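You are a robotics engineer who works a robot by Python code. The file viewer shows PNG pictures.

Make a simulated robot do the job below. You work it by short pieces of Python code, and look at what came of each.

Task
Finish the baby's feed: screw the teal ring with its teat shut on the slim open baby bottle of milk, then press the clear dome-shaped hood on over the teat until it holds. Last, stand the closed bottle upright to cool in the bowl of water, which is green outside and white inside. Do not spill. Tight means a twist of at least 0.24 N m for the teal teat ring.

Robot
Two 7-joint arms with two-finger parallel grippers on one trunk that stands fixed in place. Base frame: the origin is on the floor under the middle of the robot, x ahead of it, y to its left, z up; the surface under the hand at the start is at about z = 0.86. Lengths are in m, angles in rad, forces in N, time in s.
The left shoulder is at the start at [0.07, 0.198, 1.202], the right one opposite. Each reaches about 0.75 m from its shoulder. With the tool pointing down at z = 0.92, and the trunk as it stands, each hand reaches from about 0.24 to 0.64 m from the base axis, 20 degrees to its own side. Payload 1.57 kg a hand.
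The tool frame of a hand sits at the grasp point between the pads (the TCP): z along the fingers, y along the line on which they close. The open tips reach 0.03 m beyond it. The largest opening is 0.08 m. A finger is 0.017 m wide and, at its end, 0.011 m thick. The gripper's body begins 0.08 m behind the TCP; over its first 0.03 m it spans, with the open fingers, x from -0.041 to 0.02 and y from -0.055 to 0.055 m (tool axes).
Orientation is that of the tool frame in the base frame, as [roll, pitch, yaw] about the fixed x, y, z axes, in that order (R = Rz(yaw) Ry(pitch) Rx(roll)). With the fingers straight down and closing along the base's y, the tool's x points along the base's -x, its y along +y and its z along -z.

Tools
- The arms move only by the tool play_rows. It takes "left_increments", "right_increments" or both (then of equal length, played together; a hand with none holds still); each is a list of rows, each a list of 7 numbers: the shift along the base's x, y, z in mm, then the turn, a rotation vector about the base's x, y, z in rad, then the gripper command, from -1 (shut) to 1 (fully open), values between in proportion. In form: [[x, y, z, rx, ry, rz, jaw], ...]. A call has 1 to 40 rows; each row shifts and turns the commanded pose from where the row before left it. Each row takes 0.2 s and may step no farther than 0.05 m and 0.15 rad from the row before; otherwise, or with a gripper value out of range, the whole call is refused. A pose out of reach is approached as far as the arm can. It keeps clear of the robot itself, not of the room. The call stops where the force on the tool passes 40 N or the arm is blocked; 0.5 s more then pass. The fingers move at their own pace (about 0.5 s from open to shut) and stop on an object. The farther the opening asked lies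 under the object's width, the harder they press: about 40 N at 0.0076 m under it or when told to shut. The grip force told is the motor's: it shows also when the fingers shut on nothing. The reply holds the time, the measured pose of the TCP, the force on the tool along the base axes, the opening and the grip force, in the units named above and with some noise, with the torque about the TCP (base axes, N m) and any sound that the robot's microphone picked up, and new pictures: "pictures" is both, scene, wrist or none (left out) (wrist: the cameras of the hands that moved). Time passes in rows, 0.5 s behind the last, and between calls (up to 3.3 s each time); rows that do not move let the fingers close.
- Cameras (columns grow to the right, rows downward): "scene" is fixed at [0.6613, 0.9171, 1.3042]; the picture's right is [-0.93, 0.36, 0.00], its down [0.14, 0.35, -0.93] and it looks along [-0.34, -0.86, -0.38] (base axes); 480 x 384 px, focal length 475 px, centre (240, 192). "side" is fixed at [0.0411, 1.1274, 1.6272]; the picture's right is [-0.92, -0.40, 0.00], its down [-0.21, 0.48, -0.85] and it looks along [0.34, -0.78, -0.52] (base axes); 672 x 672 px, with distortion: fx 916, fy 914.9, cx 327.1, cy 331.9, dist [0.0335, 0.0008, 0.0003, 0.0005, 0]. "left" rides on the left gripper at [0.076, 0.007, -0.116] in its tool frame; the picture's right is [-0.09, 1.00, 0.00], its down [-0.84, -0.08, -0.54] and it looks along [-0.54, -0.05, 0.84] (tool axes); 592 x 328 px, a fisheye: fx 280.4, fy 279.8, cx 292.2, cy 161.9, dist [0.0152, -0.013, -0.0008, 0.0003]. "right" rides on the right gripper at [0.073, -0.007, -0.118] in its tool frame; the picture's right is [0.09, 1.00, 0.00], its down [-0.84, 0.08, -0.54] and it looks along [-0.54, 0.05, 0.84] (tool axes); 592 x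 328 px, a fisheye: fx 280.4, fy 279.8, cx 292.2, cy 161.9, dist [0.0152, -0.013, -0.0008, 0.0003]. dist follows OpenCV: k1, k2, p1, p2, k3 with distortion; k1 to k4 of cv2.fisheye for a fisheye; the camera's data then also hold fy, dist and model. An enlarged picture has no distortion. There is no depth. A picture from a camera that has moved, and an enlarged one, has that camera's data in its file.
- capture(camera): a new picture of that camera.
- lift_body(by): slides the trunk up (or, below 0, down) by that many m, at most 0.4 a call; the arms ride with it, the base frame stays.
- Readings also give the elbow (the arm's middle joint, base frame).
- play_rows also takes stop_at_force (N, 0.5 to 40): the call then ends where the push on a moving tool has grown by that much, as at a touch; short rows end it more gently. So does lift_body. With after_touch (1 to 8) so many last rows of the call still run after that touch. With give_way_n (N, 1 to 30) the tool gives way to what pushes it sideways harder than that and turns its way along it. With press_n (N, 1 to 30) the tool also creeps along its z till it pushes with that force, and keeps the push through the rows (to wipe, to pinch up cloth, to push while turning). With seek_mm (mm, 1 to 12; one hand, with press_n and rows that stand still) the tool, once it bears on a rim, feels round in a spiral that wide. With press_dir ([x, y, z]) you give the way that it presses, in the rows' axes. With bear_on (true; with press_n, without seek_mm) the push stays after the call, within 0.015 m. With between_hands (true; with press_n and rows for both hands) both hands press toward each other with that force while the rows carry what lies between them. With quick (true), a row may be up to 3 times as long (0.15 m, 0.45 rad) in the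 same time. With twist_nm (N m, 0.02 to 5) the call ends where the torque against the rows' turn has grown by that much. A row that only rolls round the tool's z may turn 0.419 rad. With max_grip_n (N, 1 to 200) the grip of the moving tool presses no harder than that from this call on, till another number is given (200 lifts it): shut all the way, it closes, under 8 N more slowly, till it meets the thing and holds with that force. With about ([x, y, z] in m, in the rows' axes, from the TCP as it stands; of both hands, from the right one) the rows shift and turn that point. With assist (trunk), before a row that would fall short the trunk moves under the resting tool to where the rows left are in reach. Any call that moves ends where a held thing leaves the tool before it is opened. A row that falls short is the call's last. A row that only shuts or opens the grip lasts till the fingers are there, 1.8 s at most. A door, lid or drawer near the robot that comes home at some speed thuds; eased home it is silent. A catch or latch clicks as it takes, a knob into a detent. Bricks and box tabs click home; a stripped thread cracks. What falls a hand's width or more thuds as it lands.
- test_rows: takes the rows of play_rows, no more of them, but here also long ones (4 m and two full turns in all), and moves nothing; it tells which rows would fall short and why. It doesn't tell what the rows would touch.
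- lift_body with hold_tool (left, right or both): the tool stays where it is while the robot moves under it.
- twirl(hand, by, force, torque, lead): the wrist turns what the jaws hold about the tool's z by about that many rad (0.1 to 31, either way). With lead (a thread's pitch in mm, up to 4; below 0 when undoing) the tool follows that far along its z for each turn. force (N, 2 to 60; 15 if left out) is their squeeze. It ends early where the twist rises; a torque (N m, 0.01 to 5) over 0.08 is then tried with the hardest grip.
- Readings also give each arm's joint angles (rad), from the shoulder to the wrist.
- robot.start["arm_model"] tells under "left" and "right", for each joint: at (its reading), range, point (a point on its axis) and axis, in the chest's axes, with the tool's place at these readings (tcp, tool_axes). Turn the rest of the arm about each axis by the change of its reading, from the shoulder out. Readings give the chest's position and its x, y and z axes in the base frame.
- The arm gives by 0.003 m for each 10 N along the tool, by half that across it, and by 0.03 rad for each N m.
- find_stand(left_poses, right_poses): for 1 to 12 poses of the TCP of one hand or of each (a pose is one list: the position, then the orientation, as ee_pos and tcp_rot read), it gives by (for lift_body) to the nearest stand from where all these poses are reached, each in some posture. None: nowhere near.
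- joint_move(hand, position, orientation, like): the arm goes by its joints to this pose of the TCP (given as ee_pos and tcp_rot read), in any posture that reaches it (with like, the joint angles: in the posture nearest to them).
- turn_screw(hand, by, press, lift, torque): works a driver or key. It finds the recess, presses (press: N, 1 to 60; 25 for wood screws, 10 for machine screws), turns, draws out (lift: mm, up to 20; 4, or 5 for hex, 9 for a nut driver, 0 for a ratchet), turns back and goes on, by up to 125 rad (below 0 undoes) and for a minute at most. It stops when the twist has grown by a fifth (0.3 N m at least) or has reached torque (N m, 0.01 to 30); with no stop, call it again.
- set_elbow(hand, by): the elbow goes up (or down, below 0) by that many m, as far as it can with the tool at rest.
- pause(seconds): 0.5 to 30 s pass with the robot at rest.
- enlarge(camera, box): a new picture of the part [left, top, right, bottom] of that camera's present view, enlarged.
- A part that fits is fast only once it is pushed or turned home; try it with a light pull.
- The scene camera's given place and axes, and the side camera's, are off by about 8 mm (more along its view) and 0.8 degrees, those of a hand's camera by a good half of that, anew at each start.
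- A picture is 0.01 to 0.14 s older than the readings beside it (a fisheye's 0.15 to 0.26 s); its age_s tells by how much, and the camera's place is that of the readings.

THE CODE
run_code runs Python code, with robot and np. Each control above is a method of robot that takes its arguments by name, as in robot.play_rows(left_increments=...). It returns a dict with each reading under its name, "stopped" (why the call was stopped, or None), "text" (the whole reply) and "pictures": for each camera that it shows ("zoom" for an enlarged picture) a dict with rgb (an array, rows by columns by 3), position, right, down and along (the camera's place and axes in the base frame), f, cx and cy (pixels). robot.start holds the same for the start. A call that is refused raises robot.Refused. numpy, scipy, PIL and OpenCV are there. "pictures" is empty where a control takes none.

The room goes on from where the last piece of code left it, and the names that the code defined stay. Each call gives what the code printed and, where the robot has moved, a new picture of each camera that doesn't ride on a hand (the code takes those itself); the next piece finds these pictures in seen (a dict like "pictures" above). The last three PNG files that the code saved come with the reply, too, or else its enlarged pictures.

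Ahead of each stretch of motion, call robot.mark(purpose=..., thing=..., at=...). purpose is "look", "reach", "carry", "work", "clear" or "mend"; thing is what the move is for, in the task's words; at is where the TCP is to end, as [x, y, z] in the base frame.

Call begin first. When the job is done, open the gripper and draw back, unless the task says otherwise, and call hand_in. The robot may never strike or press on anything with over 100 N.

Request:
begin()

```text
The code runs in /workdir/runs/start0.
t: 0.0
left_ee_pos: [0.3963, 0.1931, 1.1986]
left_tcp_rot: [3.142, 0.0, -3.139]
left_ft_force: [-0.4, -0.7, 0.7]
left_moment: [0.01, -0.05, 0.0]
left_gripper_width: 0.0801
left_gripper_force: 0.1
left_joint angles: [-0.314, 2.382, 0.845, 1.923, 2.412, -1.599, 0.845]
left_elbow: [0.1475, 0.3569, 1.3812]
right_ee_pos: [0.3988, -0.2101, 1.1865]
right_tcp_rot: [-3.141, 0.0, 3.139]
right_ft_force: [-0.1, -0.5, -0.3]
right_moment: [0.04, -0.03, 0.01]
right_gripper_width: 0.0799
right_gripper_force: 0.0
right_joint angles: [1.99, 0.99, -1.468, 1.59, -1.312, 2.011, -2.47]
right_elbow: [0.2162, -0.394, 1.2692]
trunk travel left (down, up): [-0.775, 0.165]
chest position: [0.0019, -0.0001, 1.2009]
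chest axes: [[1.0, 0.0, -0.0023], [0.0, 1.0, 0.0002], [0.0023, -0.0002, 1.0]]
at 0 s; pictures: scene, side
```

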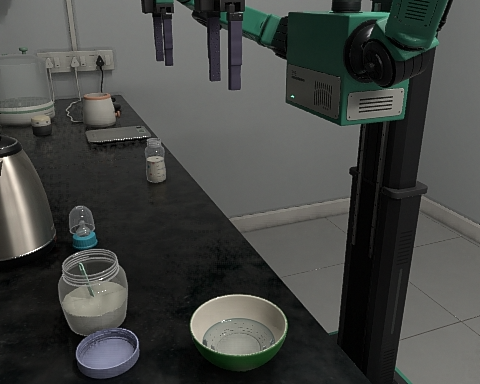

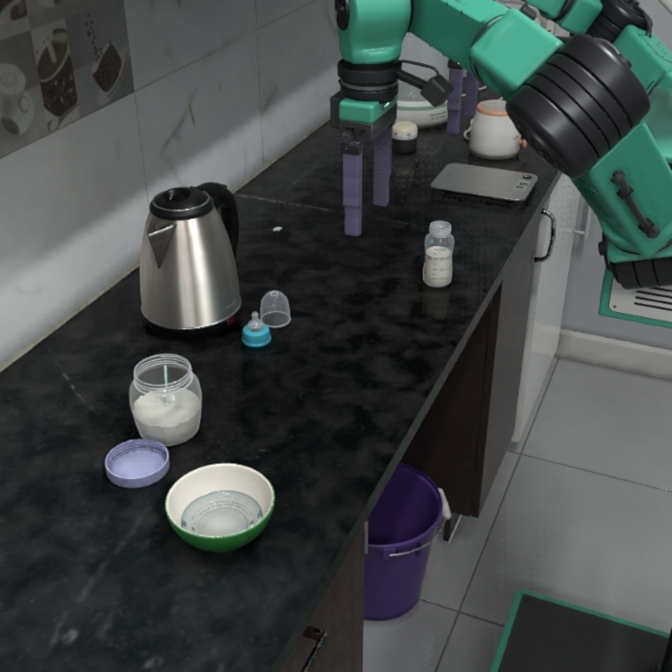

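```python
import numpy as np, cv2
from PIL import Image
print(robot.start.keys())
for k,v in robot.start['pictures'].items():
    print(k,{a:b for a,b in v.items() if a!='rgb'})
print(robot.start['arm_model'])
Z={}
def zoom(cam,box,name):
    r=robot.enlarge(camera=cam,box=box)
    p=r['pictures']['zoom']; Z[name]=p
    Image.fromarray(p['rgb']).save(name+'.png')
    print(name,p['rgb'].shape,{a:b for a,b in p.items() if a!='rgb'})
    return p
zoom('side',[380,200,492,312],'s_bottle')
zoom('side',[210,265,322,377],'s_ring')
zoom('side',[145,435,295,585],'s_bowl')
```

```text
dict_keys(['stopped', 'text', 't', 'left_ee_pos', 'left_tcp_rot', 'left_ft_force', 'left_moment', 'left_gripper_width', 'left_gripper_force', 'left_joint angles', 'left_elbow', 'right_ee_pos', 'right_tcp_rot', 'right_ft_force', 'right_moment', 'right_gripper_width', 'right_gripper_force', 'right_joint angles', 'right_elbow', 'trunk travel left (down, up)', 'chest position', 'chest axes', 'pictures', 'arm_model'])
scene {'position': array([0.6613, 0.9171, 1.3042]), 'right': array([-0.9315,  0.3639,  0.    ]), 'down': array([ 0.1381,  0.3536, -0.9252]), 'along': array([-0.3366, -0.8617, -0.3796]), 'f': 475.3, 'cx': 240.0, 'cy': 192.0, 'age_s': 0.052}
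right {'position': array([ 0.3256, -0.2164,  1.3016]), 'right': array([-9.170e-02,  9.957e-01,  8.000e-04]), 'down': array([0.8368, 0.0766, 0.542 ]), 'along': array([ 0.5398,  0.0504, -0.8403]), 'f': 280.4, 'cx': 292.2, 'cy': 161.9, 'fy': 279.8, 'dist': array([ 0.0152, -0.013 , -0.0008,  0.0003]), 'model': 'fisheye', 'age_s': 0.209}
left {'position': array([0.3212, 0.1991, 1.3139]), 'right': array([0.0917, 0.9957, 0.0014]), 'down': array([ 0.8369, -0.0779,  0.5419]), 'along': array([ 0.5396, -0.0485, -0.8405]), 'f': 280.4, 'cx': 292.2, 'cy': 161.9, 'fy': 279.8, 'dist': array([ 0.0152, -0.013 , -0.0008,  0.0003]), 'model': 'fisheye', 'age_s': 0.206}
side {'position': array([0.0411, 1.1274, 1.6272]), 'right': array([-0.9186, -0.3952,  0.    ]), 'down': array([-0.2063,  0.4794, -0.853 ]), 'along': array([ 0.3371, -0.7835, -0.5219]), 'f': 916.0, 'cx': 327.1, 'cy': 331.9, 'fy': 914.9, 'dist': array([0.0335, 0.0008, 0.0003, 0.0005, 0.    ]), 'model': 'radial', 'age_s': 0.028}
{'left': {'at': [-0.31346, 2.3829, 0.84474, 1.92335, 2.41205, -1.59837, 0.84474], 'range': [[-1.15192, 2.96706], [-0.40143, 2.56563], [-2.56563, 2.56563], [0.03491, 2.51327], [-2.86234, 2.86234], [-2.00713, 2.00713], [-3.00197, 3.00197]], 'point': [[0.0673, 0.1337, 0.0004], [0.0673, 0.1986, 0.0004], [0.0839, 0.2501, 0.0522], [0.1447, 0.3554, 0.181], [0.2187, 0.3, 0.2045], [0.3904, 0.1933, 0.2106], [0.3907, 0.1933, 0.1556]], 'axis': [[0.0, -1.0, 0.0002], [0.9519, -0.0001, -0.3063], [-0.2223, -0.6881, -0.6907], [0.572, 0.4817, -0.6639], [-0.6643, 0.7469, -0.0304], [-0.7471, -0.6647, -0.003], [-0.0042, 0.0001, 1.0]], 'slides': [False, False, False, False, False, False, False], 'tcp': [0.3913, 0.1933, 0.0006], 'tool_axes': [[-1.0, -0.001, -0.0042], [-0.001, 1.0, -0.0001], [0.0042, -0.0001, -1.0]]}, 'right': {'at':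 [1.9902, 0.98873, -1.46869, 1.58947, -1.31231, 2.01097, -2.46982], 'range': [[-1.15192, 2.96706], [-0.40143, 2.56563], [-2.56563, 2.56563], [0.03491, 2.51327], [-2.86234, 2.86234], [-2.00713, 2.00713], [-3.00197, 3.00197]], 'point': [[0.0673, -0.1333, 0.0005], [0.0673, -0.1981, 0.0005], [0.1048, -0.2608, 0.0174], [0.2125, -0.3916, 0.0688], [0.2913, -0.3632, 0.1144], [0.3927, -0.2092, 0.1974], [0.3929, -0.2092, 0.1424]], 'axis': [[0.0, -1.0, 0.0002], [0.4093, -0.0002, -0.9124], [0.5016, -0.8353, 0.2251], [-0.4848, -0.0559, 0.8728], [0.707, 0.5624, 0.4288], [-0.6217, 0.7833, -0.0024], [0.0037, 0.0, -1.0]], 'slides': [False, False, False, False, False, False, False], 'tcp': [0.3935, -0.2092, -0.0126], 'tool_axes': [[-1.0, 0.001, -0.0037], [0.001, 1.0, 0.0], [0.0037, 0.0, -1.0]]}}
s_bottle (672, 672, 3) {'position': array([0.0411, 1.1274, 1.6272]), 'right': array([-0.9186, -0.3952,  0.    ]), 'down': array([-0.2063,  0.4794, -0.853 ]), 'along': array([ 0.3371, -0.7835, -0.5219]), 'f': 5490.6, 'cx': -316.0, 'cy': 791.2, 'age_s': 0.028}
s_ring (672, 672, 3) {'position': array([0.0411, 1.1274, 1.6272]), 'right': array([-0.9186, -0.3952,  0.    ]), 'down': array([-0.2063,  0.4794, -0.853 ]), 'along': array([ 0.3371, -0.7835, -0.5219]), 'f': 5490.6, 'cx': 702.1, 'cy': 401.2, 'age_s': 0.028}
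s_bowl (672, 672, 3) {'position': array([0.0411, 1.1274, 1.6272]), 'right': array([-0.9186, -0.3952,  0.    ]), 'down': array([-0.2063,  0.4794, -0.853 ]), 'along': array([ 0.3371, -0.7835, -0.5219]), 'f': 4108.1, 'cx': 815.6, 'cy': -461.8, 'age_s': 0.028}
at 0 s; pictures: s_bottle.png, s_ring.png, s_bowl.png
```

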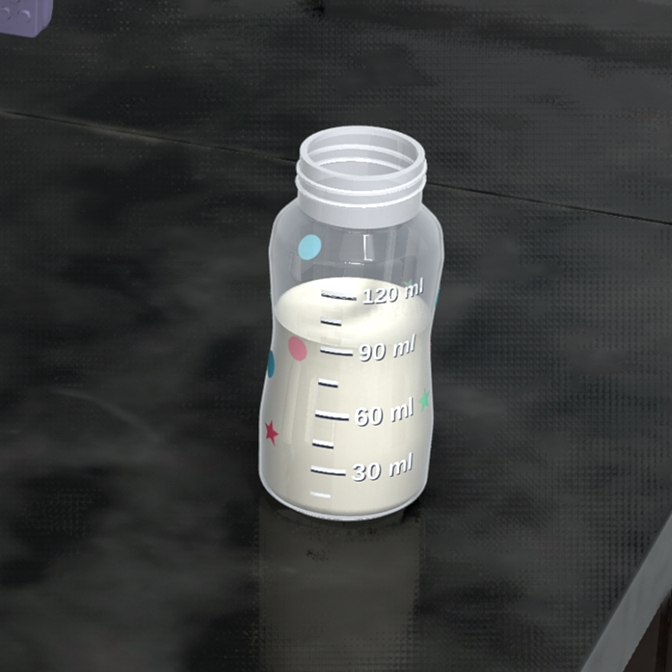

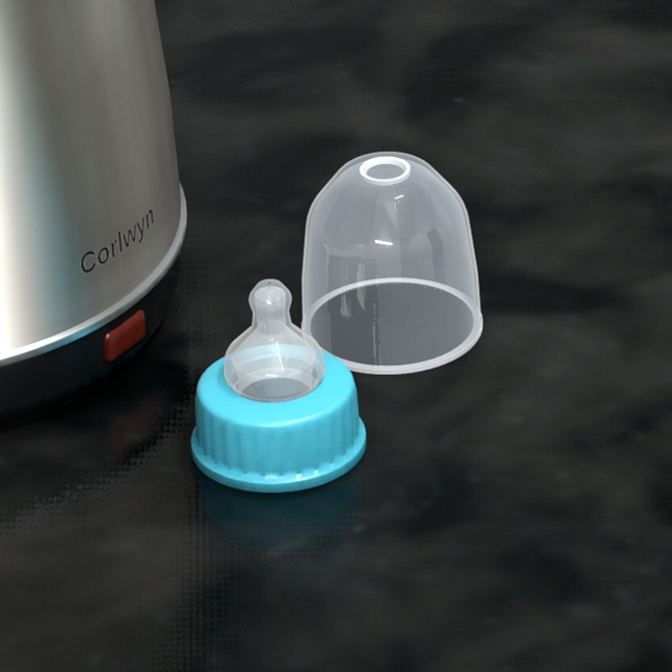

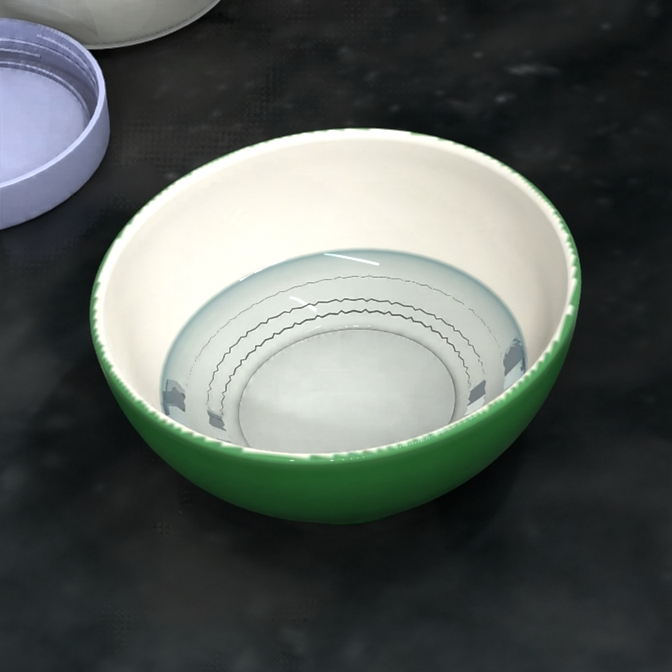

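```python
zoom('scene',[115,128,195,192],'c_bottle')
zoom('scene',[43,197,123,261],'c_ring')
zoom('scene',[175,280,305,384],'c_bowl')
```

```text
c_bottle (384, 480, 3) {'position': array([0.6613, 0.9171, 1.3042]), 'right': array([-0.9315,  0.3639,  0.    ]), 'down': array([ 0.1381,  0.3536, -0.9252]), 'along': array([-0.3366, -0.8617, -0.3796]), 'f': 2851.8, 'cx': 750.0, 'cy': 384.0, 'age_s': 0.052}
c_ring (384, 480, 3) {'position': array([0.6613, 0.9171, 1.3042]), 'right': array([-0.9315,  0.3639,  0.    ]), 'down': array([ 0.1381,  0.3536, -0.9252]), 'along': array([-0.3366, -0.8617, -0.3796]), 'f': 2851.8, 'cx': 1182.0, 'cy': -30.0, 'age_s': 0.052}
c_bowl (384, 480, 3) {'position': array([0.6613, 0.9171, 1.3042]), 'right': array([-0.9315,  0.3639,  0.    ]), 'down': array([ 0.1381,  0.3536, -0.9252]), 'along': array([-0.3366, -0.8617, -0.3796]), 'f': 1755.0, 'cx': 240.0, 'cy': -324.9, 'age_s': 0.052}
at 0 s; pictures: c_bottle.png, c_ring.png, c_bowl.png
```

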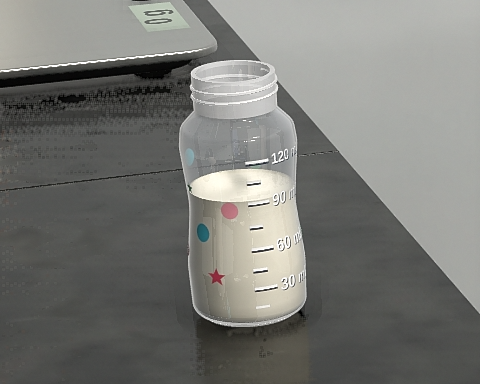

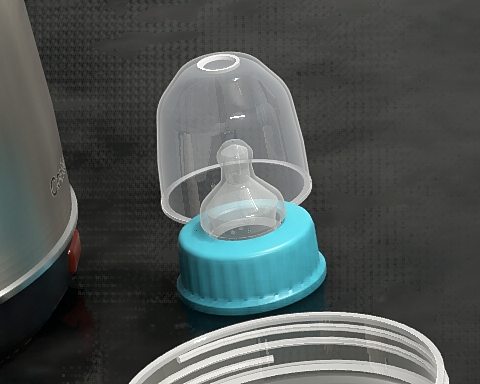

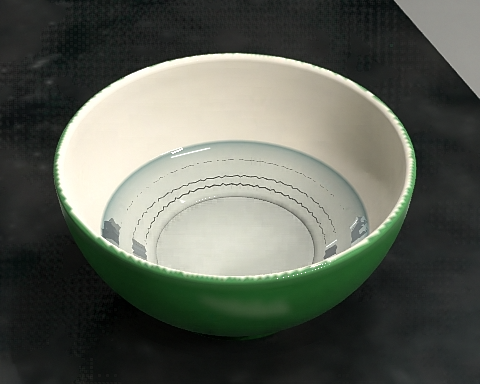

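```python
def ray(p,u,v):
    if p.get('model')=='fisheye':
        K=np.array([[p['f'],0,p['cx']],[0,p['fy'],p['cy']],[0,0,1]])
        xy=cv2.fisheye.undistortPoints(np.array([[[u,v]]],float),K,np.array(p['dist'],float))[0,0]
    elif p.get('model')=='radial':
        K=np.array([[p['f'],0,p['cx']],[0,p['fy'],p['cy']],[0,0,1]])
        xy=cv2.undistortPoints(np.array([[[u,v]]],float),K,np.array(p['dist'],float))[0,0]
    else:
        xy=[(u-p['cx'])/p['f'],(v-p['cy'])/p['f']]
    d=xy[0]*p['right']+xy[1]*p['down']+p['along']
    return np.array(p['position']),d/np.linalg.norm(d)
def tri(*obs):
    A=np.zeros((3,3));b=np.zeros(3);rs=[]
    for p,u,v in obs:
        o,d=ray(p,u,v);M=np.eye(3)-np.outer(d,d);A+=M;b+=M@o;rs.append((o,M))
    x=np.linalg.solve(A,b)
    return x.round(4),[round(np.linalg.norm(M@(x-o)),4) for o,M in rs]
def onz(p,u,v,z):
    o,d=ray(p,u,v);return o+d*(z-o[2])/d[2]
def proj(p,X):
    X=np.atleast_2d(X)-p['position'];c=np.stack([X@p['right'],X@p['down'],X@p['along']],1)
    if p.get('model')=='fisheye':
        r=np.hypot(c[:,0],c[:,1]);t=np.arctan2(r,c[:,2]);k=p['dist']
        td=t*(1+k[0]*t**2+k[1]*t**4+k[2]*t**6+k[3]*t**8)
        return np.stack([p['cx']+p['f']*td*c[:,0]/r,p['cy']+p['fy']*td*c[:,1]/r],1)
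    return np.stack([p['cx']+p['f']*c[:,0]/c[:,2],p['cy']+p['f']*c[:,1]/c[:,2]],1)
print('mouth',tri((Z['s_bottle'],363,151),(Z['c_bottle'],233,71)))
print('teat',tri((Z['s_ring'],270,283),(Z['c_ring'],234,141)))
print('hoodtop',tri((Z['s_ring'],385,168),(Z['c_ring'],218,63)))
print('hoodbase',tri((Z['s_ring'],392,324),(Z['c_ring'],237,192)))
print('bowl',tri((Z['s_bowl'],336,293),(Z['c_bowl'],235,164)))
for c in ['left','right']:
    r=robot.capture(camera=c);p=r['pictures'][c];Z[c+'0']=p
    Image.fromarray(p['rgb']).resize((1184,656),Image.LANCZOS).save(c+'.png')
```

```text
mouth (array([ 0.434 , -0.2815,  0.9583]), [np.float64(0.0011), np.float64(0.0011)])
teat (array([0.6434, 0.0175, 0.8958]), [np.float64(0.0012), np.float64(0.0012)])
hoodtop (array([ 0.6438, -0.0523,  0.8949]), [np.float64(0.0011), np.float64(0.0011)])
hoodbase (array([ 0.6436, -0.053 ,  0.8444]), [np.float64(0.0009), np.float64(0.0009)])
bowl (array([0.4749, 0.4346, 0.9024]), [np.float64(0.0005), np.float64(0.0005)])
at 0 s; pictures: left.png, right.png
```

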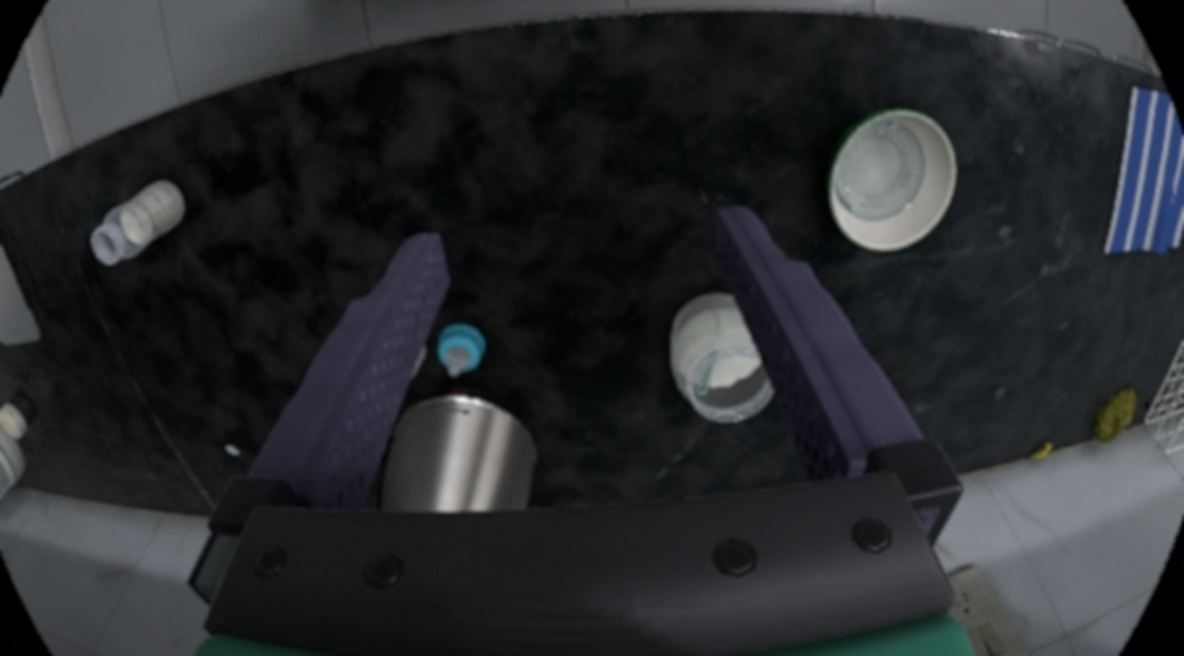

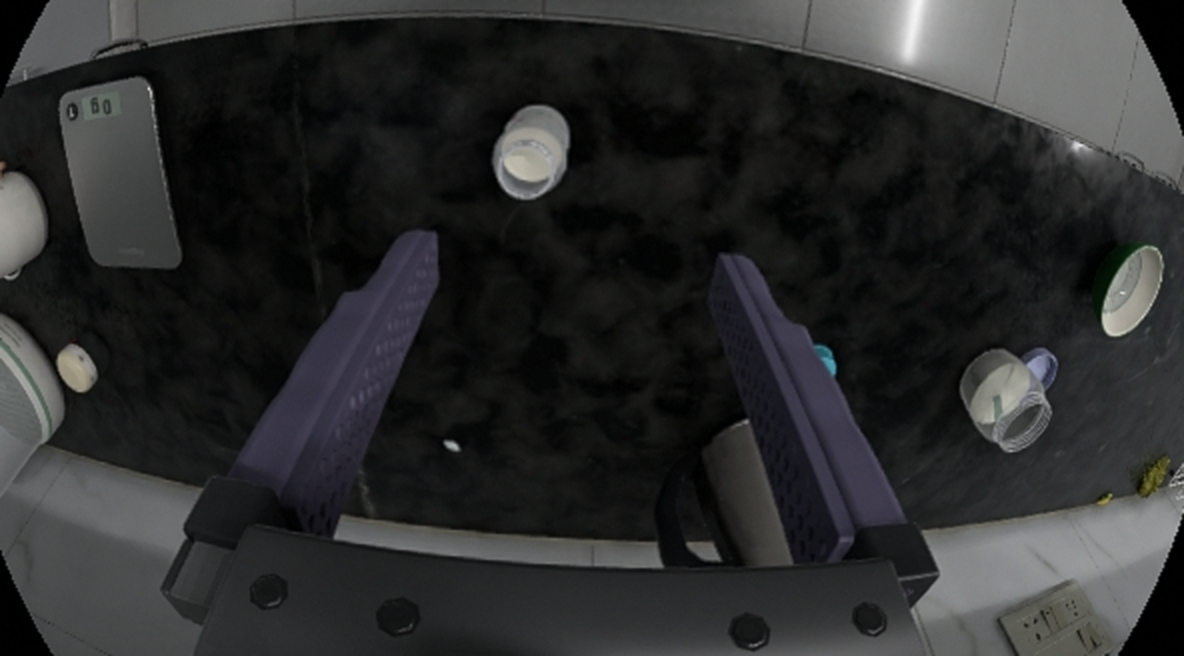

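```python
zoom('right',[216,48,316,104],'r_bottle')
zoom('left',[180,150,280,206],'l_ring')
zoom('left',[20,84,120,140],'l_bottle')
```

```text
r_bottle (592, 592, 3) {'position': array([ 0.3256, -0.2164,  1.3016]), 'right': array([-9.170e-02,  9.957e-01,  8.000e-04]), 'down': array([0.8368, 0.0766, 0.542 ]), 'along': array([ 0.5398,  0.0504, -0.8403]), 'f': 1537.7, 'cx': 453.3, 'cy': 796.9, 'age_s': 0.209}
l_ring (592, 592, 3) {'position': array([0.3212, 0.1991, 1.3139]), 'right': array([0.0917, 0.9957, 0.0014]), 'down': array([ 0.8369, -0.0779,  0.5419]), 'along': array([ 0.5396, -0.0485, -0.8405]), 'f': 1548.8, 'cx': 659.1, 'cy': 200.6, 'age_s': 0.206}
l_bottle (592, 592, 3) {'position': array([0.3212, 0.1991, 1.3139]), 'right': array([0.0917, 0.9957, 0.0014]), 'down': array([ 0.8369, -0.0779,  0.5419]), 'along': array([ 0.5396, -0.0485, -0.8405]), 'f': 720.4, 'cx': 1098.6, 'cy': 485.6, 'age_s': 0.206}
at 0 s; pictures: r_bottle.png, l_ring.png, l_bottle.png
```

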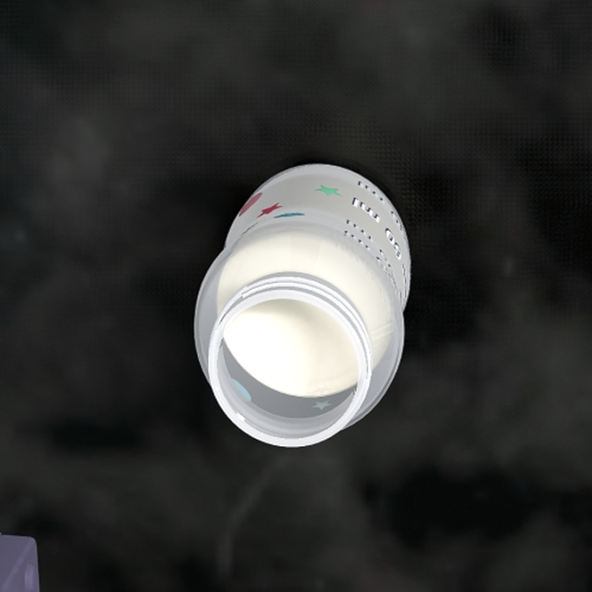

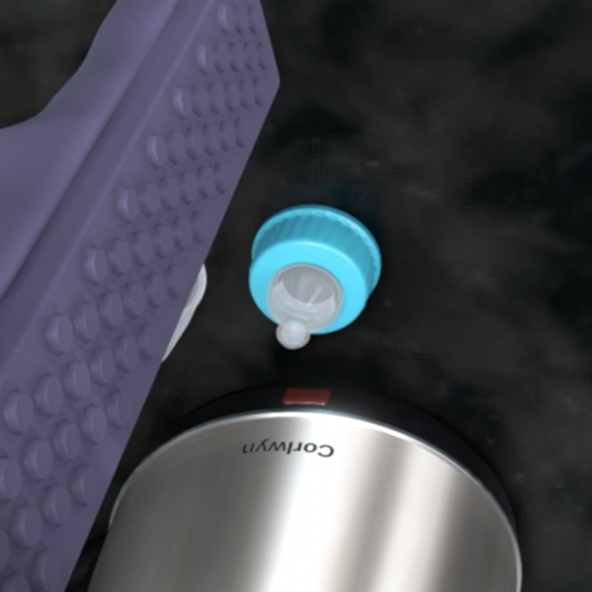

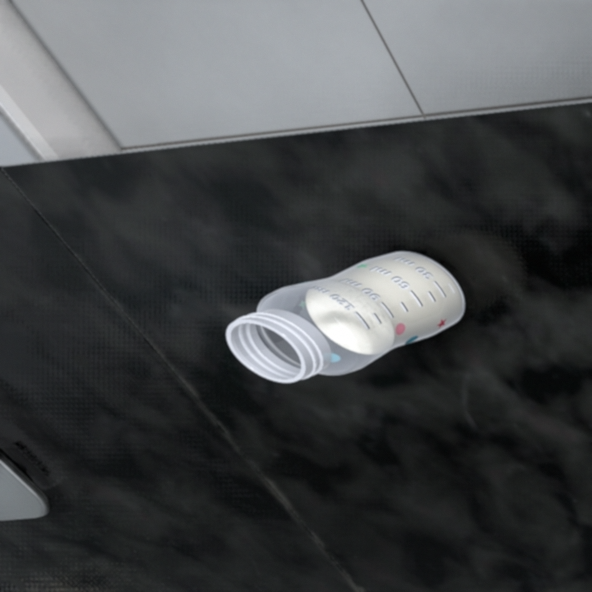

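```python
zoom('left',[375,50,515,128],'l_bowl')
zoom('side',[120,170,320,370],'s_kettle')
zoom('right',[480,110,592,235],'r_bowl')
```

```text
l_bowl (592, 592, 3) {'position': array([0.3212, 0.1991, 1.3139]), 'right': array([0.0917, 0.9957, 0.0014]), 'down': array([ 0.8369, -0.0779,  0.5419]), 'along': array([ 0.5396, -0.0485, -0.8405]), 'f': 750.0, 'cx': -229.3, 'cy': 549.3, 'age_s': 0.206}
s_kettle (672, 672, 3) {'position': array([0.0411, 1.1274, 1.6272]), 'right': array([-0.9186, -0.3952,  0.    ]), 'down': array([-0.2063,  0.4794, -0.853 ]), 'along': array([ 0.3371, -0.7835, -0.5219]), 'f': 3076.0, 'cx': 695.0, 'cy': 543.8, 'age_s': 0.028}
r_bowl (592, 592, 3) {'position': array([ 0.3256, -0.2164,  1.3016]), 'right': array([-9.170e-02,  9.957e-01,  8.000e-04]), 'down': array([0.8368, 0.0766, 0.542 ]), 'along': array([ 0.5398,  0.0504, -0.8403]), 'f': 523.0, 'cx': -412.3, 'cy': 258.0, 'age_s': 0.209}
at 0 s; pictures: l_bowl.png, s_kettle.png, r_bowl.png
```

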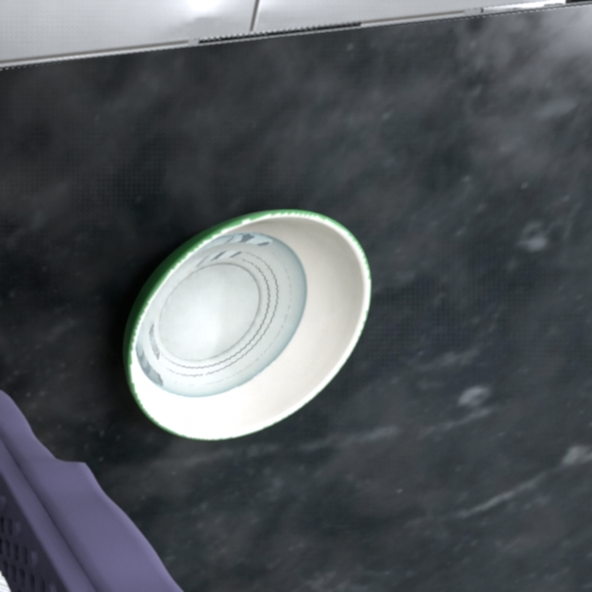

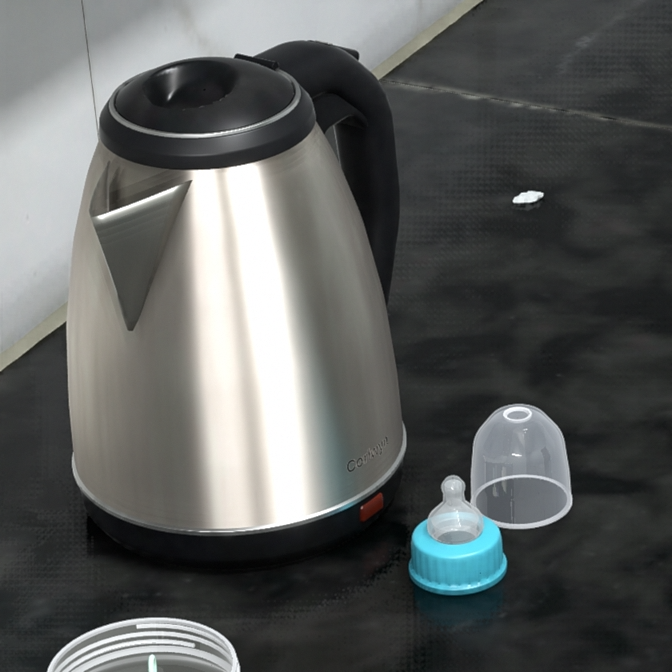

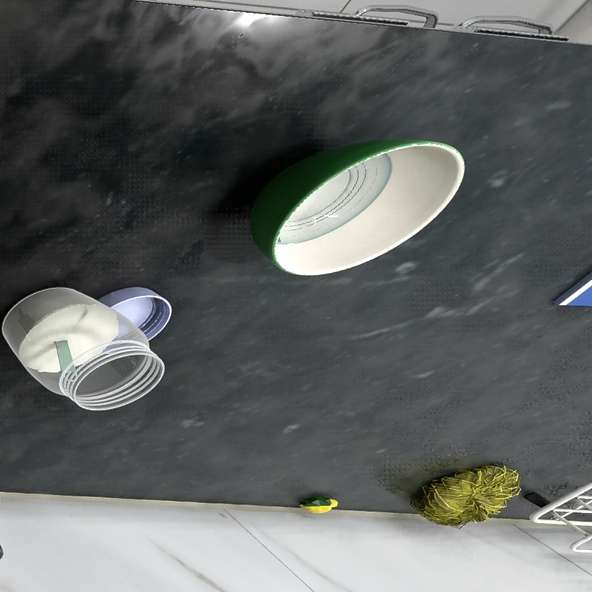

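```python
zoom('side',[310,150,422,262],'s_lf')
zoom('side',[410,60,522,172],'s_rf')
zoom('scene',[140,10,260,106],'c_f')
```

```text
s_lf (672, 672, 3) {'position': array([0.0411, 1.1274, 1.6272]), 'right': array([-0.9186, -0.3952,  0.    ]), 'down': array([-0.2063,  0.4794, -0.853 ]), 'along': array([ 0.3371, -0.7835, -0.5219]), 'f': 5494.6, 'cx': 102.6, 'cy': 1091.3, 'age_s': 0.028}
s_rf (672, 672, 3) {'position': array([0.0411, 1.1274, 1.6272]), 'right': array([-0.9186, -0.3952,  0.    ]), 'down': array([-0.2063,  0.4794, -0.853 ]), 'along': array([ 0.3371, -0.7835, -0.5219]), 'f': 5506.8, 'cx': -496.7, 'cy': 1631.7, 'age_s': 0.028}
c_f (384, 480, 3) {'position': array([0.6613, 0.9171, 1.3042]), 'right': array([-0.9315,  0.3639,  0.    ]), 'down': array([ 0.1381,  0.3536, -0.9252]), 'along': array([-0.3366, -0.8617, -0.3796]), 'f': 1901.2, 'cx': 400.0, 'cy': 728.0, 'age_s': 0.052}
at 0 s; pictures: s_lf.png, s_rf.png, c_f.png
```

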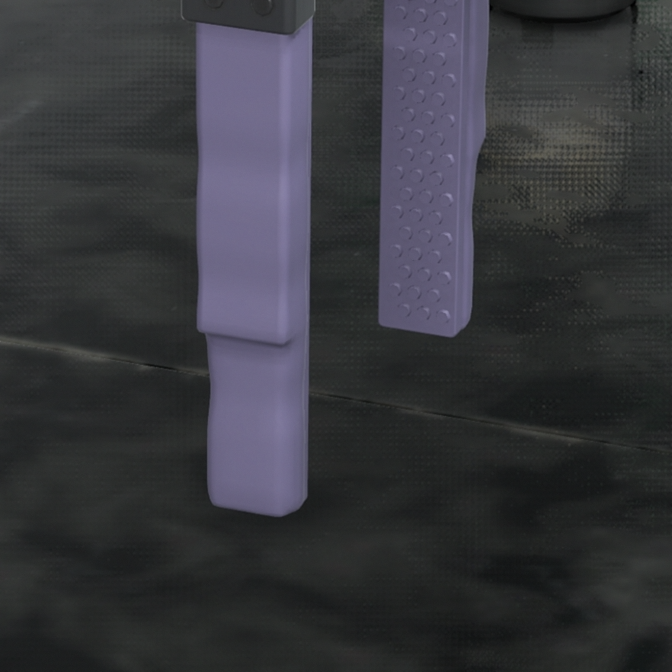

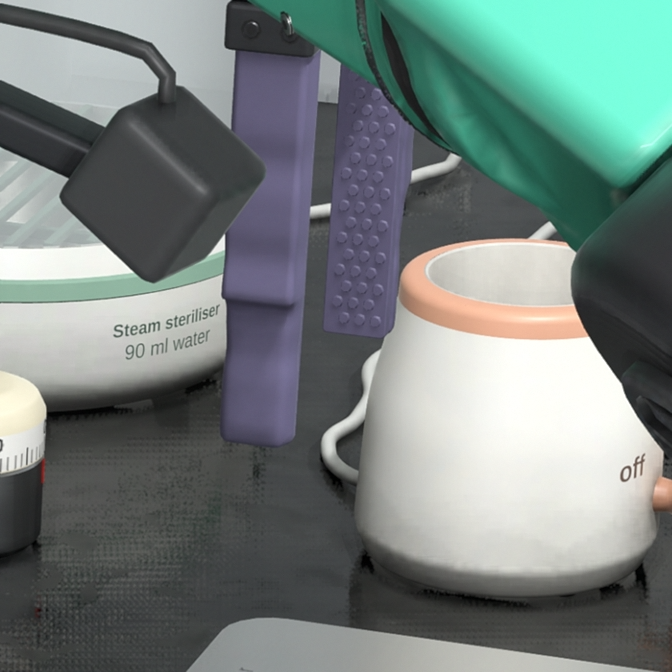

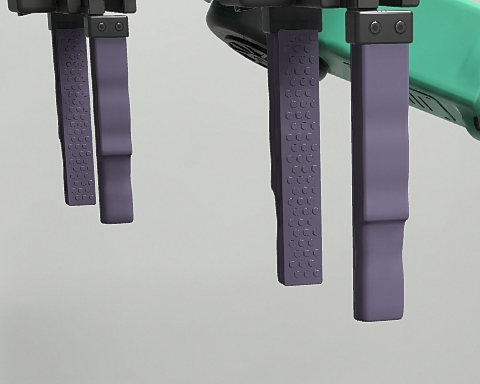

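```python
zoom('left',[180,70,420,204],'l_f')
zoom('right',[180,70,420,204],'r_f')
from scipy.spatial.transform import Rotation as Rot
def Rof(rpy): return Rot.from_euler('xyz',rpy).as_matrix()
S=robot.start
for h,n in (('left','l_f'),('right','r_f')):
    R=Rof(S[h+'_tcp_rot']);t=np.array(S[h+'_ee_pos'])
    for sy in (-1,1):
        for sx in (-1,1):
            X=t+R@np.array([sx*.0085,sy*.04,.03])
            print(h,sx,sy,proj(Z[n],X).round(0),proj(Z['c_f'],X).round(0),proj(Z['s_lf' if h=='left' else 's_rf'],X).round(0))
```

```text
l_f (592, 592, 3) {'position': array([0.3212, 0.1991, 1.3139]), 'right': array([0.0917, 0.9957, 0.0014]), 'down': array([ 0.8369, -0.0779,  0.5419]), 'along': array([ 0.5396, -0.0485, -0.8405]), 'f': 625.1, 'cx': 274.0, 'cy': 359.5, 'age_s': 0.206}
r_f (592, 592, 3) {'position': array([ 0.3256, -0.2164,  1.3016]), 'right': array([-9.170e-02,  9.957e-01,  8.000e-04]), 'down': array([0.8368, 0.0766, 0.542 ]), 'along': array([ 0.5398,  0.0504, -0.8403]), 'f': 625.1, 'cx': 274.0, 'cy': 359.5, 'age_s': 0.209}
left -1 -1 [[133. 341.]] [[306. 298.]] [[351. 354.]]
left 1 -1 [[118. 284.]] [[345. 295.]] [[429. 368.]]
left -1 1 [[430. 316.]] [[374. 331.]] [[203. 509.]]
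left 1 1 [[433. 257.]] [[415. 328.]] [[285. 524.]]
right -1 -1 [[117. 310.]] [[ 88. 212.]] [[295. 360.]]
right 1 -1 [[114. 250.]] [[116. 211.]] [[357. 369.]]
right -1 1 [[417. 335.]] [[119. 229.]] [[204. 455.]]
right 1 1 [[431. 278.]] [[149. 228.]] [[269. 464.]]
at 0 s; pictures: l_f.png, r_f.png
```

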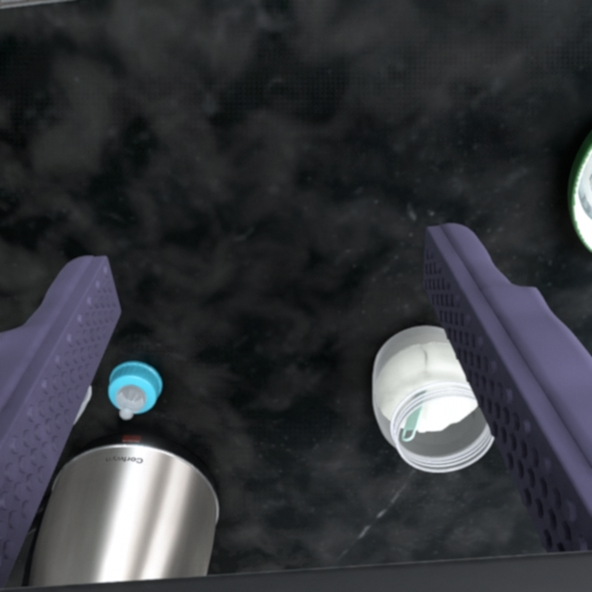

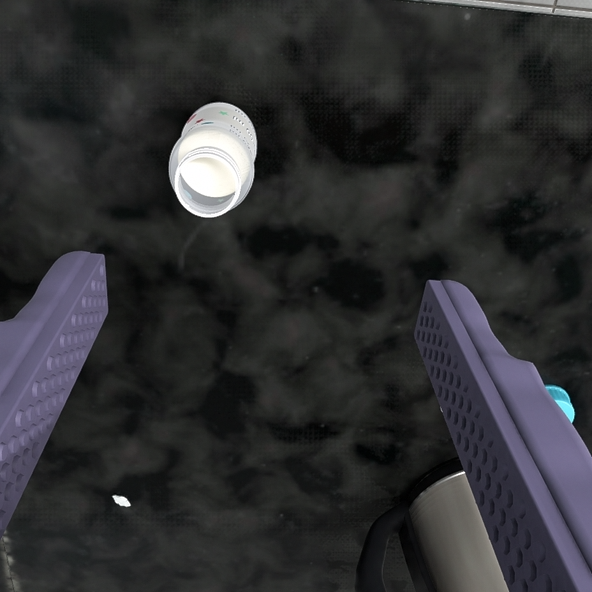

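```python
from scipy.optimize import least_squares
CAM={}
def camof(n):
    return {'s':'side','c':'scene','l':'left','r':'right'}[n[0]]
def corr(p,d):
    B=np.stack([p['right'],p['down'],p['along']],1)
    U,_,Vt=np.linalg.svd(B);B=U@Vt
    B2=B@Rot.from_rotvec(d[3:]).as_matrix()
    q=dict(p);q['position']=p['position']+B@d[:3];q['right'],q['down'],q['along']=B2.T
    return q
def toolpt(S,h,v): return np.array(S[h+'_ee_pos'])+Rof(S[h+'_tcp_rot'])@np.array(v)
fing=[('l_f','left',-1,-1,121,313),('l_f','left',1,-1,106,256),('l_f','left',-1,1,423,285),('l_f','left',1,1,427,227),
('r_f','right',-1,-1,108,312),('r_f','right',1,-1,104,254),('r_f','right',-1,1,415,336),('r_f','right',1,1,429,280),
('s_lf','left',-1,-1,379,326),('s_lf','left',1,-1,455,337),('s_rf','right',-1,-1,324,332),('s_rf','right',1,-1,385,338),
('c_f','left',-1,-1,285,285),('c_f','left',1,-1,322,283),('c_f','right',-1,-1,68,205),('c_f','right',1,-1,95,204)]
pts={'bulb':([.64,.017,.9],[('s_ring',270,298),('c_ring',235,156),('l_ring',293,333)]),
'switch':([.7,.017,.87],[('s_ring',125,336),('l_ring',306,397),('c_ring',75,250)]),
'crumb':([.75,-.35,.86],[('s_kettle',528,198),('r_f',121,501)]),
'hoodtop':([.64,-.05,.9],[('s_ring',385,168),('c_ring',218,63)])}
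circ={'mouth':([.434,-.28,.96,.017],[('s_bottle',[(300,151),(426,154),(363,126),(363,177)]),('c_bottle',[(191,73),(275,70),(233,60),(233,82)]),('r_bottle',[(208,366),(368,372),(288,447),(288,291)]),('l_bottle',[(226,335),(245,319),(285,383),(303,368)])]),
'bowl':([.475,.434,.9,.075],[('s_bowl',[(91,315),(580,275),(350,128),(320,459)]),('c_bowl',[(55,172),(415,165),(235,53),(235,281)]),('l_bowl',[(295,211),(370,285),(205,439),(128,365)]),('r_bowl',[(464,162),(420,142),(300,274),(274,252)])]),
'hoodbase':([.644,-.053,.85,.023],[('s_ring',[(302,326),(482,320),(392,374)]),('c_ring',[(161,200),(312,184)]),('l_ring',[(206,275),(190,325)])]),
}
cams=['side','scene','left','right']
def unpack(x):
    i=0;D={}
    for c in cams: D[c]=x[i:i+6];i+=6
    for k in pts: D[k]=x[i:i+3];i+=3
    for k in circ: D[k]=x[i:i+4];i+=4
    D['hw']=x[i];D['tz']=x[i+1]
    return D
th=np.linspace(0,2*np.pi,721)
def circres(p,c,uv):
    P=proj(p,np.stack([c[0]+c[3]*np.cos(th),c[1]+c[3]*np.sin(th),c[2]+0*th],1))
    out=[]
    for q in uv:
        i=np.argmin(((P[:-1]-q)**2).sum(1));t=P[i+1]-P[i-1 if i else -2];t/=np.linalg.norm(t)
        out.append((q[0]-P[i,0])*t[1]-(q[1]-P[i,1])*t[0])
    return np.array(out)
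def res(x):
    D=unpack(x);r=[]
    for c in cams:
        s=(.005,.005,.008,.008,.008,.008) if c in('side','scene') else (.003,.003,.004,.005,.005,.005)
        r+=list(D[c]/np.array(s))
    C={n:corr(Z[n],D[camof(n)]) for n in Z if n[1]=='_'}
    for n,h,sx,sy,u,v in fing:
        X=toolpt(S,h,[sx*D['hw'],sy*.04,D['tz']])
        r+=list((proj(C[n],X)[0]-[u,v])/(2.5))
    r.append((D['tz']-.03)/.0007)
    for k,(x0,ob) in pts.items():
        for n,u,v in ob: r+=list((proj(C[n],D[k])[0]-[u,v])/2)
    for k,(x0,ob) in circ.items():
        for n,uv in ob: r+=list(circres(C[n],D[k],uv)/2)
    return np.array(r)
x0=np.concatenate([np.zeros(24)]+[v[0] for v in pts.values()]+[v[0] for v in circ.values()]+[[.008,.03]])
sol=least_squares(res,x0,x_scale=.001,loss='soft_l1')
D=unpack(sol.x)
np.set_printoptions(precision=4,suppress=True,linewidth=150)
for k,v in D.items(): print(k,v)
print(res(sol.x).round(1))
print(unpack(np.sqrt(np.diag(np.linalg.inv(sol.jac.T@sol.jac)))))
```

```text
side [ 0.0024  0.004   0.0038 -0.0008 -0.0076  0.0054]
scene [0.0042 0.0044 0.0065 0.0007 0.0039 0.0067]
left [ 0.0025  0.0077  0.0007  0.001  -0.001  -0.0003]
right [ 0.0021 -0.0002  0.0033  0.0047 -0.004   0.0047]
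bulb [0.6356 0.049  0.9031]
switch [0.6871 0.0366 0.8735]
crumb [ 0.7819 -0.3245  0.8611]
hoodtop [ 0.6352 -0.0174  0.9077]
mouth [ 0.4315 -0.2412  0.967   0.0173]
bowl [0.474  0.4473 0.9116 0.0621]
hoodbase [ 0.6354 -0.0173  0.8585  0.0248]
hw 0.00816374199080871
tz 0.02984770578775834
[ 0.5  0.8  0.5 -0.1 -1.   0.7  0.8  0.9  0.8  0.1  0.5  0.8  0.8  2.6  0.2  0.2 -0.2 -0.1  0.7 -0.1  0.8  0.9 -0.8  0.9  0.8 -0.5  1.  -0.1 -0.4
  0.5 -1.2  0.1  0.1  0.4  0.3 -0.  -0.1  0.2 -0.3  0.1  0.1 -0.2 -0.2  0.3  0.3 -0.5  0.1  0.1  0.4  0.1  0.4 -0.1  0.5  0.   0.4 -0.1 -0.2  0.2
  0.3  0.1 -0.   0.   0.6  0.2 -0.5  0.2  0.1  0.1  0.6  0.2  0.2 -0.   0.5  0.   0.  -0.  -0.  -0.3 -0.8 -0.   0.5  0.3 -0.6  0.2 -0.  -0.2 -0.1
  0.   0.8  0.8 -0.5  0.   0.2 -0.1  0.1 -0.4 -0.1 -0.1 -0.5  0.1 -0.   0.2  0.4  0.3 -0.2  0.1  0.   0.2  0.5  0.9  0.  -0.3 -0.1 -0.   0.3 -4.6]
{'side': array([0.0022, 0.0022, 0.0052, 0.0021, 0.0022, 0.003 ]), 'scene': array([0.002 , 0.0021, 0.0045, 0.0023, 0.0023, 0.0035]), 'left': array([0.0007, 0.0008, 0.0012, 0.0036, 0.0027, 0.0019]), 'right': array([0.0006, 0.0009, 0.0013, 0.004 , 0.0025, 0.0022]), 'bulb': array([0.0016, 0.0011, 0.0019]), 'switch': array([0.0018, 0.0013, 0.0022]), 'crumb': array([0.0028, 0.0027, 0.003 ]), 'hoodtop': array([0.0016, 0.0019, 0.002 ]), 'mouth': array([0.0008, 0.0007, 0.0013, 0.0002]), 'bowl': array([0.0012, 0.0017, 0.0018, 0.0004]), 'hoodbase': array([0.0017, 0.0014, 0.0022, 0.0004]), 'hw': np.float64(0.00019451016714363032), 'tz': np.float64(0.0007035089239084831)}
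at 0 s; pictures: none, as the robot has not moved
```

```python
OFF={c:D[c].copy() for c in cams}
C={n:corr(Z[n],OFF[camof(n)]) for n in Z if n[1]=='_'}
def rz(p,u,v,ax):
    o,d=ray(p,u,v);t=((np.array(ax[:2])-o[:2])@d[:2])/(d[:2]@d[:2]);X=o+t*d
    return np.array([np.hypot(*(X[:2]-ax[:2])),X[2]])
B=D['mouth'][:2]
print('bottle')
for l,r_ in [((296,178),(427,182)),((299,200),(424,204)),((275,220),(437,222)),((270,245),(443,250)),((271,280),(440,285)),((273,320),(434,325)),((269,360),(432,365)),((262,410),(433,415)),((259,450),(430,455)),((259,478),(427,485))]:
    print(rz(C['s_bottle'],*l,B),rz(C['s_bottle'],*r_,B))
print('front bottom',onz(C['s_bottle'],342,521,.8585),np.linalg.norm(onz(C['s_bottle'],342,521,.8585)[:2]-B))
G=D['bulb'][:2]
print('ring')
for l,r_ in [((191,441),(367,434)),((195,420),(360,415)),((196,390),(356,383)),((224,362),(325,360)),((249,298),(292,297))]:
    print(rz(C['s_ring'],*l,G),rz(C['s_ring'],*r_,G))
H=D['hoodbase'][:2]
print('hood')
for l,r_ in [((302,326),(482,320)),((302,300),(479,295)),((302,260),(475,255)),((305,220),(467,215)),((325,183),(447,180))]:
    print(rz(C['s_ring'],*l,H),rz(C['s_ring'],*r_,H))
# kettle
def fitc(obs,c0,fix={}):
    def f(x):
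        x=x.copy()
        for k,v in fix.items(): x[k]=v
        return np.concatenate([circres(p,x,uv) for p,uv in obs])
    s=least_squares(f,np.array(c0,float),x_scale=.001);x=s.x
    for k,v in fix.items(): x[k]=v
    return x,s.fun.round(1)
print('kettle',fitc([(C['s_kettle'],[(71,462),(406,435),(230,533),(120,513),(350,503)]),(C['l_ring'],[(300,411),(112,520),(520,570),(180,437),(440,450)])],[.77,.04,.88,.08]))
print('ring flange',fitc([(C['s_ring'],[(191,441),(367,436),(280,492),(220,478),(335,477)]),(C['l_ring'],[(315,204),(382,265),(262,225),(360,221)]),(C['c_ring'],[(177,285),(327,266),(250,315)])],[.635,.049,.86,.024]))
print('bowl floor',fitc([(C['s_bowl'],[(238,410),(454,385),(345,329)]),(C['c_bowl'],[(155,252),(315,245),(235,196)]),(C['l_bowl'],[(225,264),(260,300),(195,361),(158,328)])],[.474,.447,.865,.03]))
print('water',fitc([(C['s_bowl'],[(162,390),(526,355),(345,249)]),(C['c_bowl'],[(102,228),(368,222),(235,140)]),(C['l_bowl'],[(306,280),(190,396),(270,358)])],[.474,.447,.88,.05]))
sd=corr(S['pictures']['side'],OFF['side'])
print('jar',onz(sd,168,425,.86),onz(sd,162,372,.95),'lid',onz(sd,138,462,.87),'edge',onz(sd,500,280,.86),onz(sd,365,520,.86),'scale',[onz(sd,*q,.87) for q in[(432,185),(525,200),(538,175)]])
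```

```text
bottle
[0.0181 0.958 ] [0.0186 0.9587]
[0.0169 0.9512] [0.0181 0.9519]
[0.0234 0.9447] [0.0221 0.9465]
[0.0244 0.9368] [0.0243 0.9379]
[0.0236 0.9258] [0.0242 0.9269]
[0.0225 0.9131] [0.0233 0.9142]
[0.023  0.9003] [0.0235 0.9014]
[0.0242 0.8841] [0.0248 0.8854]
[0.0245 0.871 ] [0.0248 0.8723]
[0.0241 0.8618] [0.0245 0.8624]
front bottom [ 0.4259 -0.2243  0.8585] 0.017828860935503427
ring
[0.0229 0.8616] [0.0232 0.8606]
[0.0215 0.8679] [0.0216 0.8665]
[0.0207 0.877 ] [0.021  0.8764]
[0.013  0.8849] [0.0132 0.8838]
[0.0055 0.9037] [0.0056 0.9033]
hood
[0.0242 0.8601] [0.0247 0.8596]
[0.0238 0.8683] [0.0242 0.8675]
[0.0232 0.8808] [0.0235 0.88  ]
[0.0219 0.8931] [0.0217 0.8925]
[0.016  0.9041] [0.0167 0.9035]
kettle (array([0.7645, 0.0261, 0.8839, 0.0802]), array([-1.9, -0.1, -0.8,  2.1,  0.6, -0.4,  0.5,  1.6,  0.2, -1.8]))
ring flange (array([0.6356, 0.0489, 0.859 , 0.0233]), array([ 0. ,  0.3, -1.4,  3.1,  0.7, -1.1, -0.1,  0.4, -1.3, -0.9,  0.5, -1.4]))
bowl floor (array([0.4741, 0.4472, 0.8711, 0.0284]), array([ 0. ,  1.3,  0.5, -0. , -1.2, -1.3,  0.2,  0.3,  0.2, -1.3]))
water (array([0.4739, 0.4469, 0.8822, 0.047 ]), array([-1.1,  1. , -0.6,  0.1, -0.7, -0.7, -0.8,  0.7,  3.8]))
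jar [0.6442 0.2955 0.86  ] [0.6412 0.2985 0.95  ] lid [0.6301 0.3879 0.87  ] edge [ 0.3315 -0.2875  0.86  ] [0.3282 0.3639 0.86  ] scale [array([ 0.5668, -0.6297,  0.87  ]), array([ 0.3674, -0.6249,  0.87  ]), array([ 0.3726, -0.7686,  0.87  ])]
at 0 s; pictures: none, as the robot has not moved
```

```python
from scipy.spatial.transform import Slerp
from scipy.special import comb
ST={}
def upd(r):
    for k,v in r.items():
        if k not in('pictures','text'): ST[k]=v
    return r
upd(S)
def pose(h): return np.array(ST[h+'_ee_pos']),Rof(ST[h+'_tcp_rot'])
def Rside(psi,t):  # near level, camera on top
    psi,t=np.radians([psi,t]);z=np.array([np.cos(t)*np.cos(psi),np.cos(t)*np.sin(psi),-np.sin(t)])
    x=np.array([np.sin(t)*np.cos(psi),np.sin(t)*np.sin(psi),np.cos(t)]);return np.stack([x,np.cross(z,x),z],1)
def Rdown(psi,t):  # leaning by t from straight down toward heading psi
    psi,t=np.radians([psi,t]);z=np.array([np.sin(t)*np.cos(psi),np.sin(t)*np.sin(psi),-np.cos(t)])
    x=-np.array([np.cos(t)*np.cos(psi),np.cos(t)*np.sin(psi),np.sin(t)]);return np.stack([x,np.cross(z,x),z],1)
def rpy(R): return list(Rot.from_matrix(R).as_euler('xyz'))
def path(p0,R0,ctrl,R1,j0,j1,vmax=.035,wmax=.13,rs=(0,1),js=(0,1),nmin=3):
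    P=np.array([p0]+list(ctrl),float);k=len(P)-1
    u=np.linspace(0,1,400)
    Bz=sum(comb(k,i)*((1-u)**(k-i)*u**i)[:,None]*P[i] for i in range(k+1))
    L=np.r_[0,np.cumsum(np.linalg.norm(np.diff(Bz,axis=0),axis=1))]+1e-9*u
    rv=Rot.from_matrix(R1@R0.T).as_rotvec()
    for n in range(nmin,41):
        t=np.arange(n+1)/n
        tt=np.linspace(0,1,401);v=np.minimum(1,np.minimum(tt,1-tt)/.25+.05);s=np.r_[0,np.cumsum((v[1:]+v[:-1]))];s=np.interp(t,tt,s/s[-1])
        X=np.stack([np.interp(s*L[-1],L,Bz[:,i]) for i in range(3)],1)
        a=np.clip((s-rs[0])/(rs[1]-rs[0]),0,1)
        if np.linalg.norm(np.diff(X,axis=0),axis=1).max()<=vmax and np.diff(a).max()*np.linalg.norm(rv)<=wmax: break
    j=j0+(j1-j0)*np.clip((s-js[0])/(js[1]-js[0]),0,1)
    rows=[[*((X[i+1]-X[i])*1000),*(rv*(a[i+1]-a[i])),j[i+1]] for i in range(n)]
    poses=[(X[i],Rot.from_rotvec(rv*a[i]).as_matrix()@R0,j[i]) for i in range(n+1)]
    return [[float(v) for v in r] for r in rows],poses
def jw(w): return w/.04-1
def handpts(p,R,j,cam=.076):
    w=.02*(j+1);Q=[]
    for z in np.linspace(-.08,.03,12):
        for sy in(-1,1):
            for x in(-.0085,.0085):
                for y in(w,w+(.011 if z>0 else .016)): Q.append([x,sy*y,z])
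    for z in(-.08,-.11,-.15,-.21):
        for x in(-.043,0,.025 if z>-.12 else .045):
            for y in(-.056,0,.056): Q.append([x,y,z])
    for x in(-.03,0,.03):
        for y in(-.03,.03):
            for z in(-.035,.015): Q.append([cam+x,y,-.116+z])
    return p+np.array(Q)@R.T
TZ=.858
OBS={'bottle':(*B,.025,.968),'ring':(*G,.0235,.88),'hood':(*H,.025,.909),'kettle':(.7645,.026,.081,1.08),'jar':(.642,.297,.05,.965),'bowl':(.474,.447,.063,.913)}
def clear(poses,obs=None):
    out={}
    Q=np.concatenate([handpts(*q) for q in poses])
    for k,(x,y,r,z) in (obs or OBS).items():
        dr=np.hypot(Q[:,0]-x,Q[:,1]-y)-r;dz=Q[:,2]-z
        d=np.where((dr>0)&(dz>0),np.hypot(dr,dz),np.maximum(dr,dz));out[k]=round(float(d.min()),4)
    out['table']=round(float(Q[:,2].min()-TZ),4);return out
Rb=Rside(55,14)
pg=np.array([*B,.909]);pre=pg-Rb[:,2]*.07
p0,R0=pose('right')
rows1,ps=path(p0,R0,[[.37,-.33,1.12],pre-Rb[:,2]*.06+[0,0,.03],pre],Rb,1,1,rs=(0,.85))
print(len(rows1),clear(ps))
W=np.array([.43,-.08])
r2,_=path(pre,Rb,[pg],Rb,1,1,vmax=.045)
r3,_=path(pg,Rb,[[*W,.909]],Rb,1,1,vmax=.045)
print(robot.test_rows(right_increments=rows1+r2+r3)['text'])
def seq(h,ps):
    p,R=pose(h);rows=[]
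    for q,Q in ps:
        rows.append([*map(float,(np.array(q)-p)*1000),*map(float,Rot.from_matrix(Q@R.T).as_rotvec()),0]);p,R=np.array(q),Q
    return rows
print(robot.test_rows(left_increments=seq('left',[([.628,.057,.89],Rdown(-45,30)),([.6,.05,1.0],Rdown(-45,30)),([*W,1.02],Rdown(-45,30)),([*W,.99],Rdown(-45,0)),([.55,0,1.02],Rdown(-25,30)),([.63,-.013,.89],Rdown(-25,30)),([*W,1.05],Rdown(-25,30)),([*W,.94],Rdown(-25,40)),([.474,.447,1.03],Rdown(20,40)),([.474,.447,.95],Rdown(20,40))]))['text'])
```

```text
28 {'bottle': 0.0293, 'ring': 0.373, 'hood': 0.3127, 'kettle': 0.3302, 'jar': 0.501, 'bowl': 0.5985, 'table': 0.0456}
every row is in reach
left hand would fall short: row 1, 2, 3, 4, 5, 6, 7, 8, 9 (row 1: joint 1, 2 at its end (1 is at the shoulder); short by 0.115 m and 0.262 rad; another posture of the arm reaches the last pose; with assist the robot looks for a place from which the rows are in reach)
at 0 s; pictures: scene, side
```

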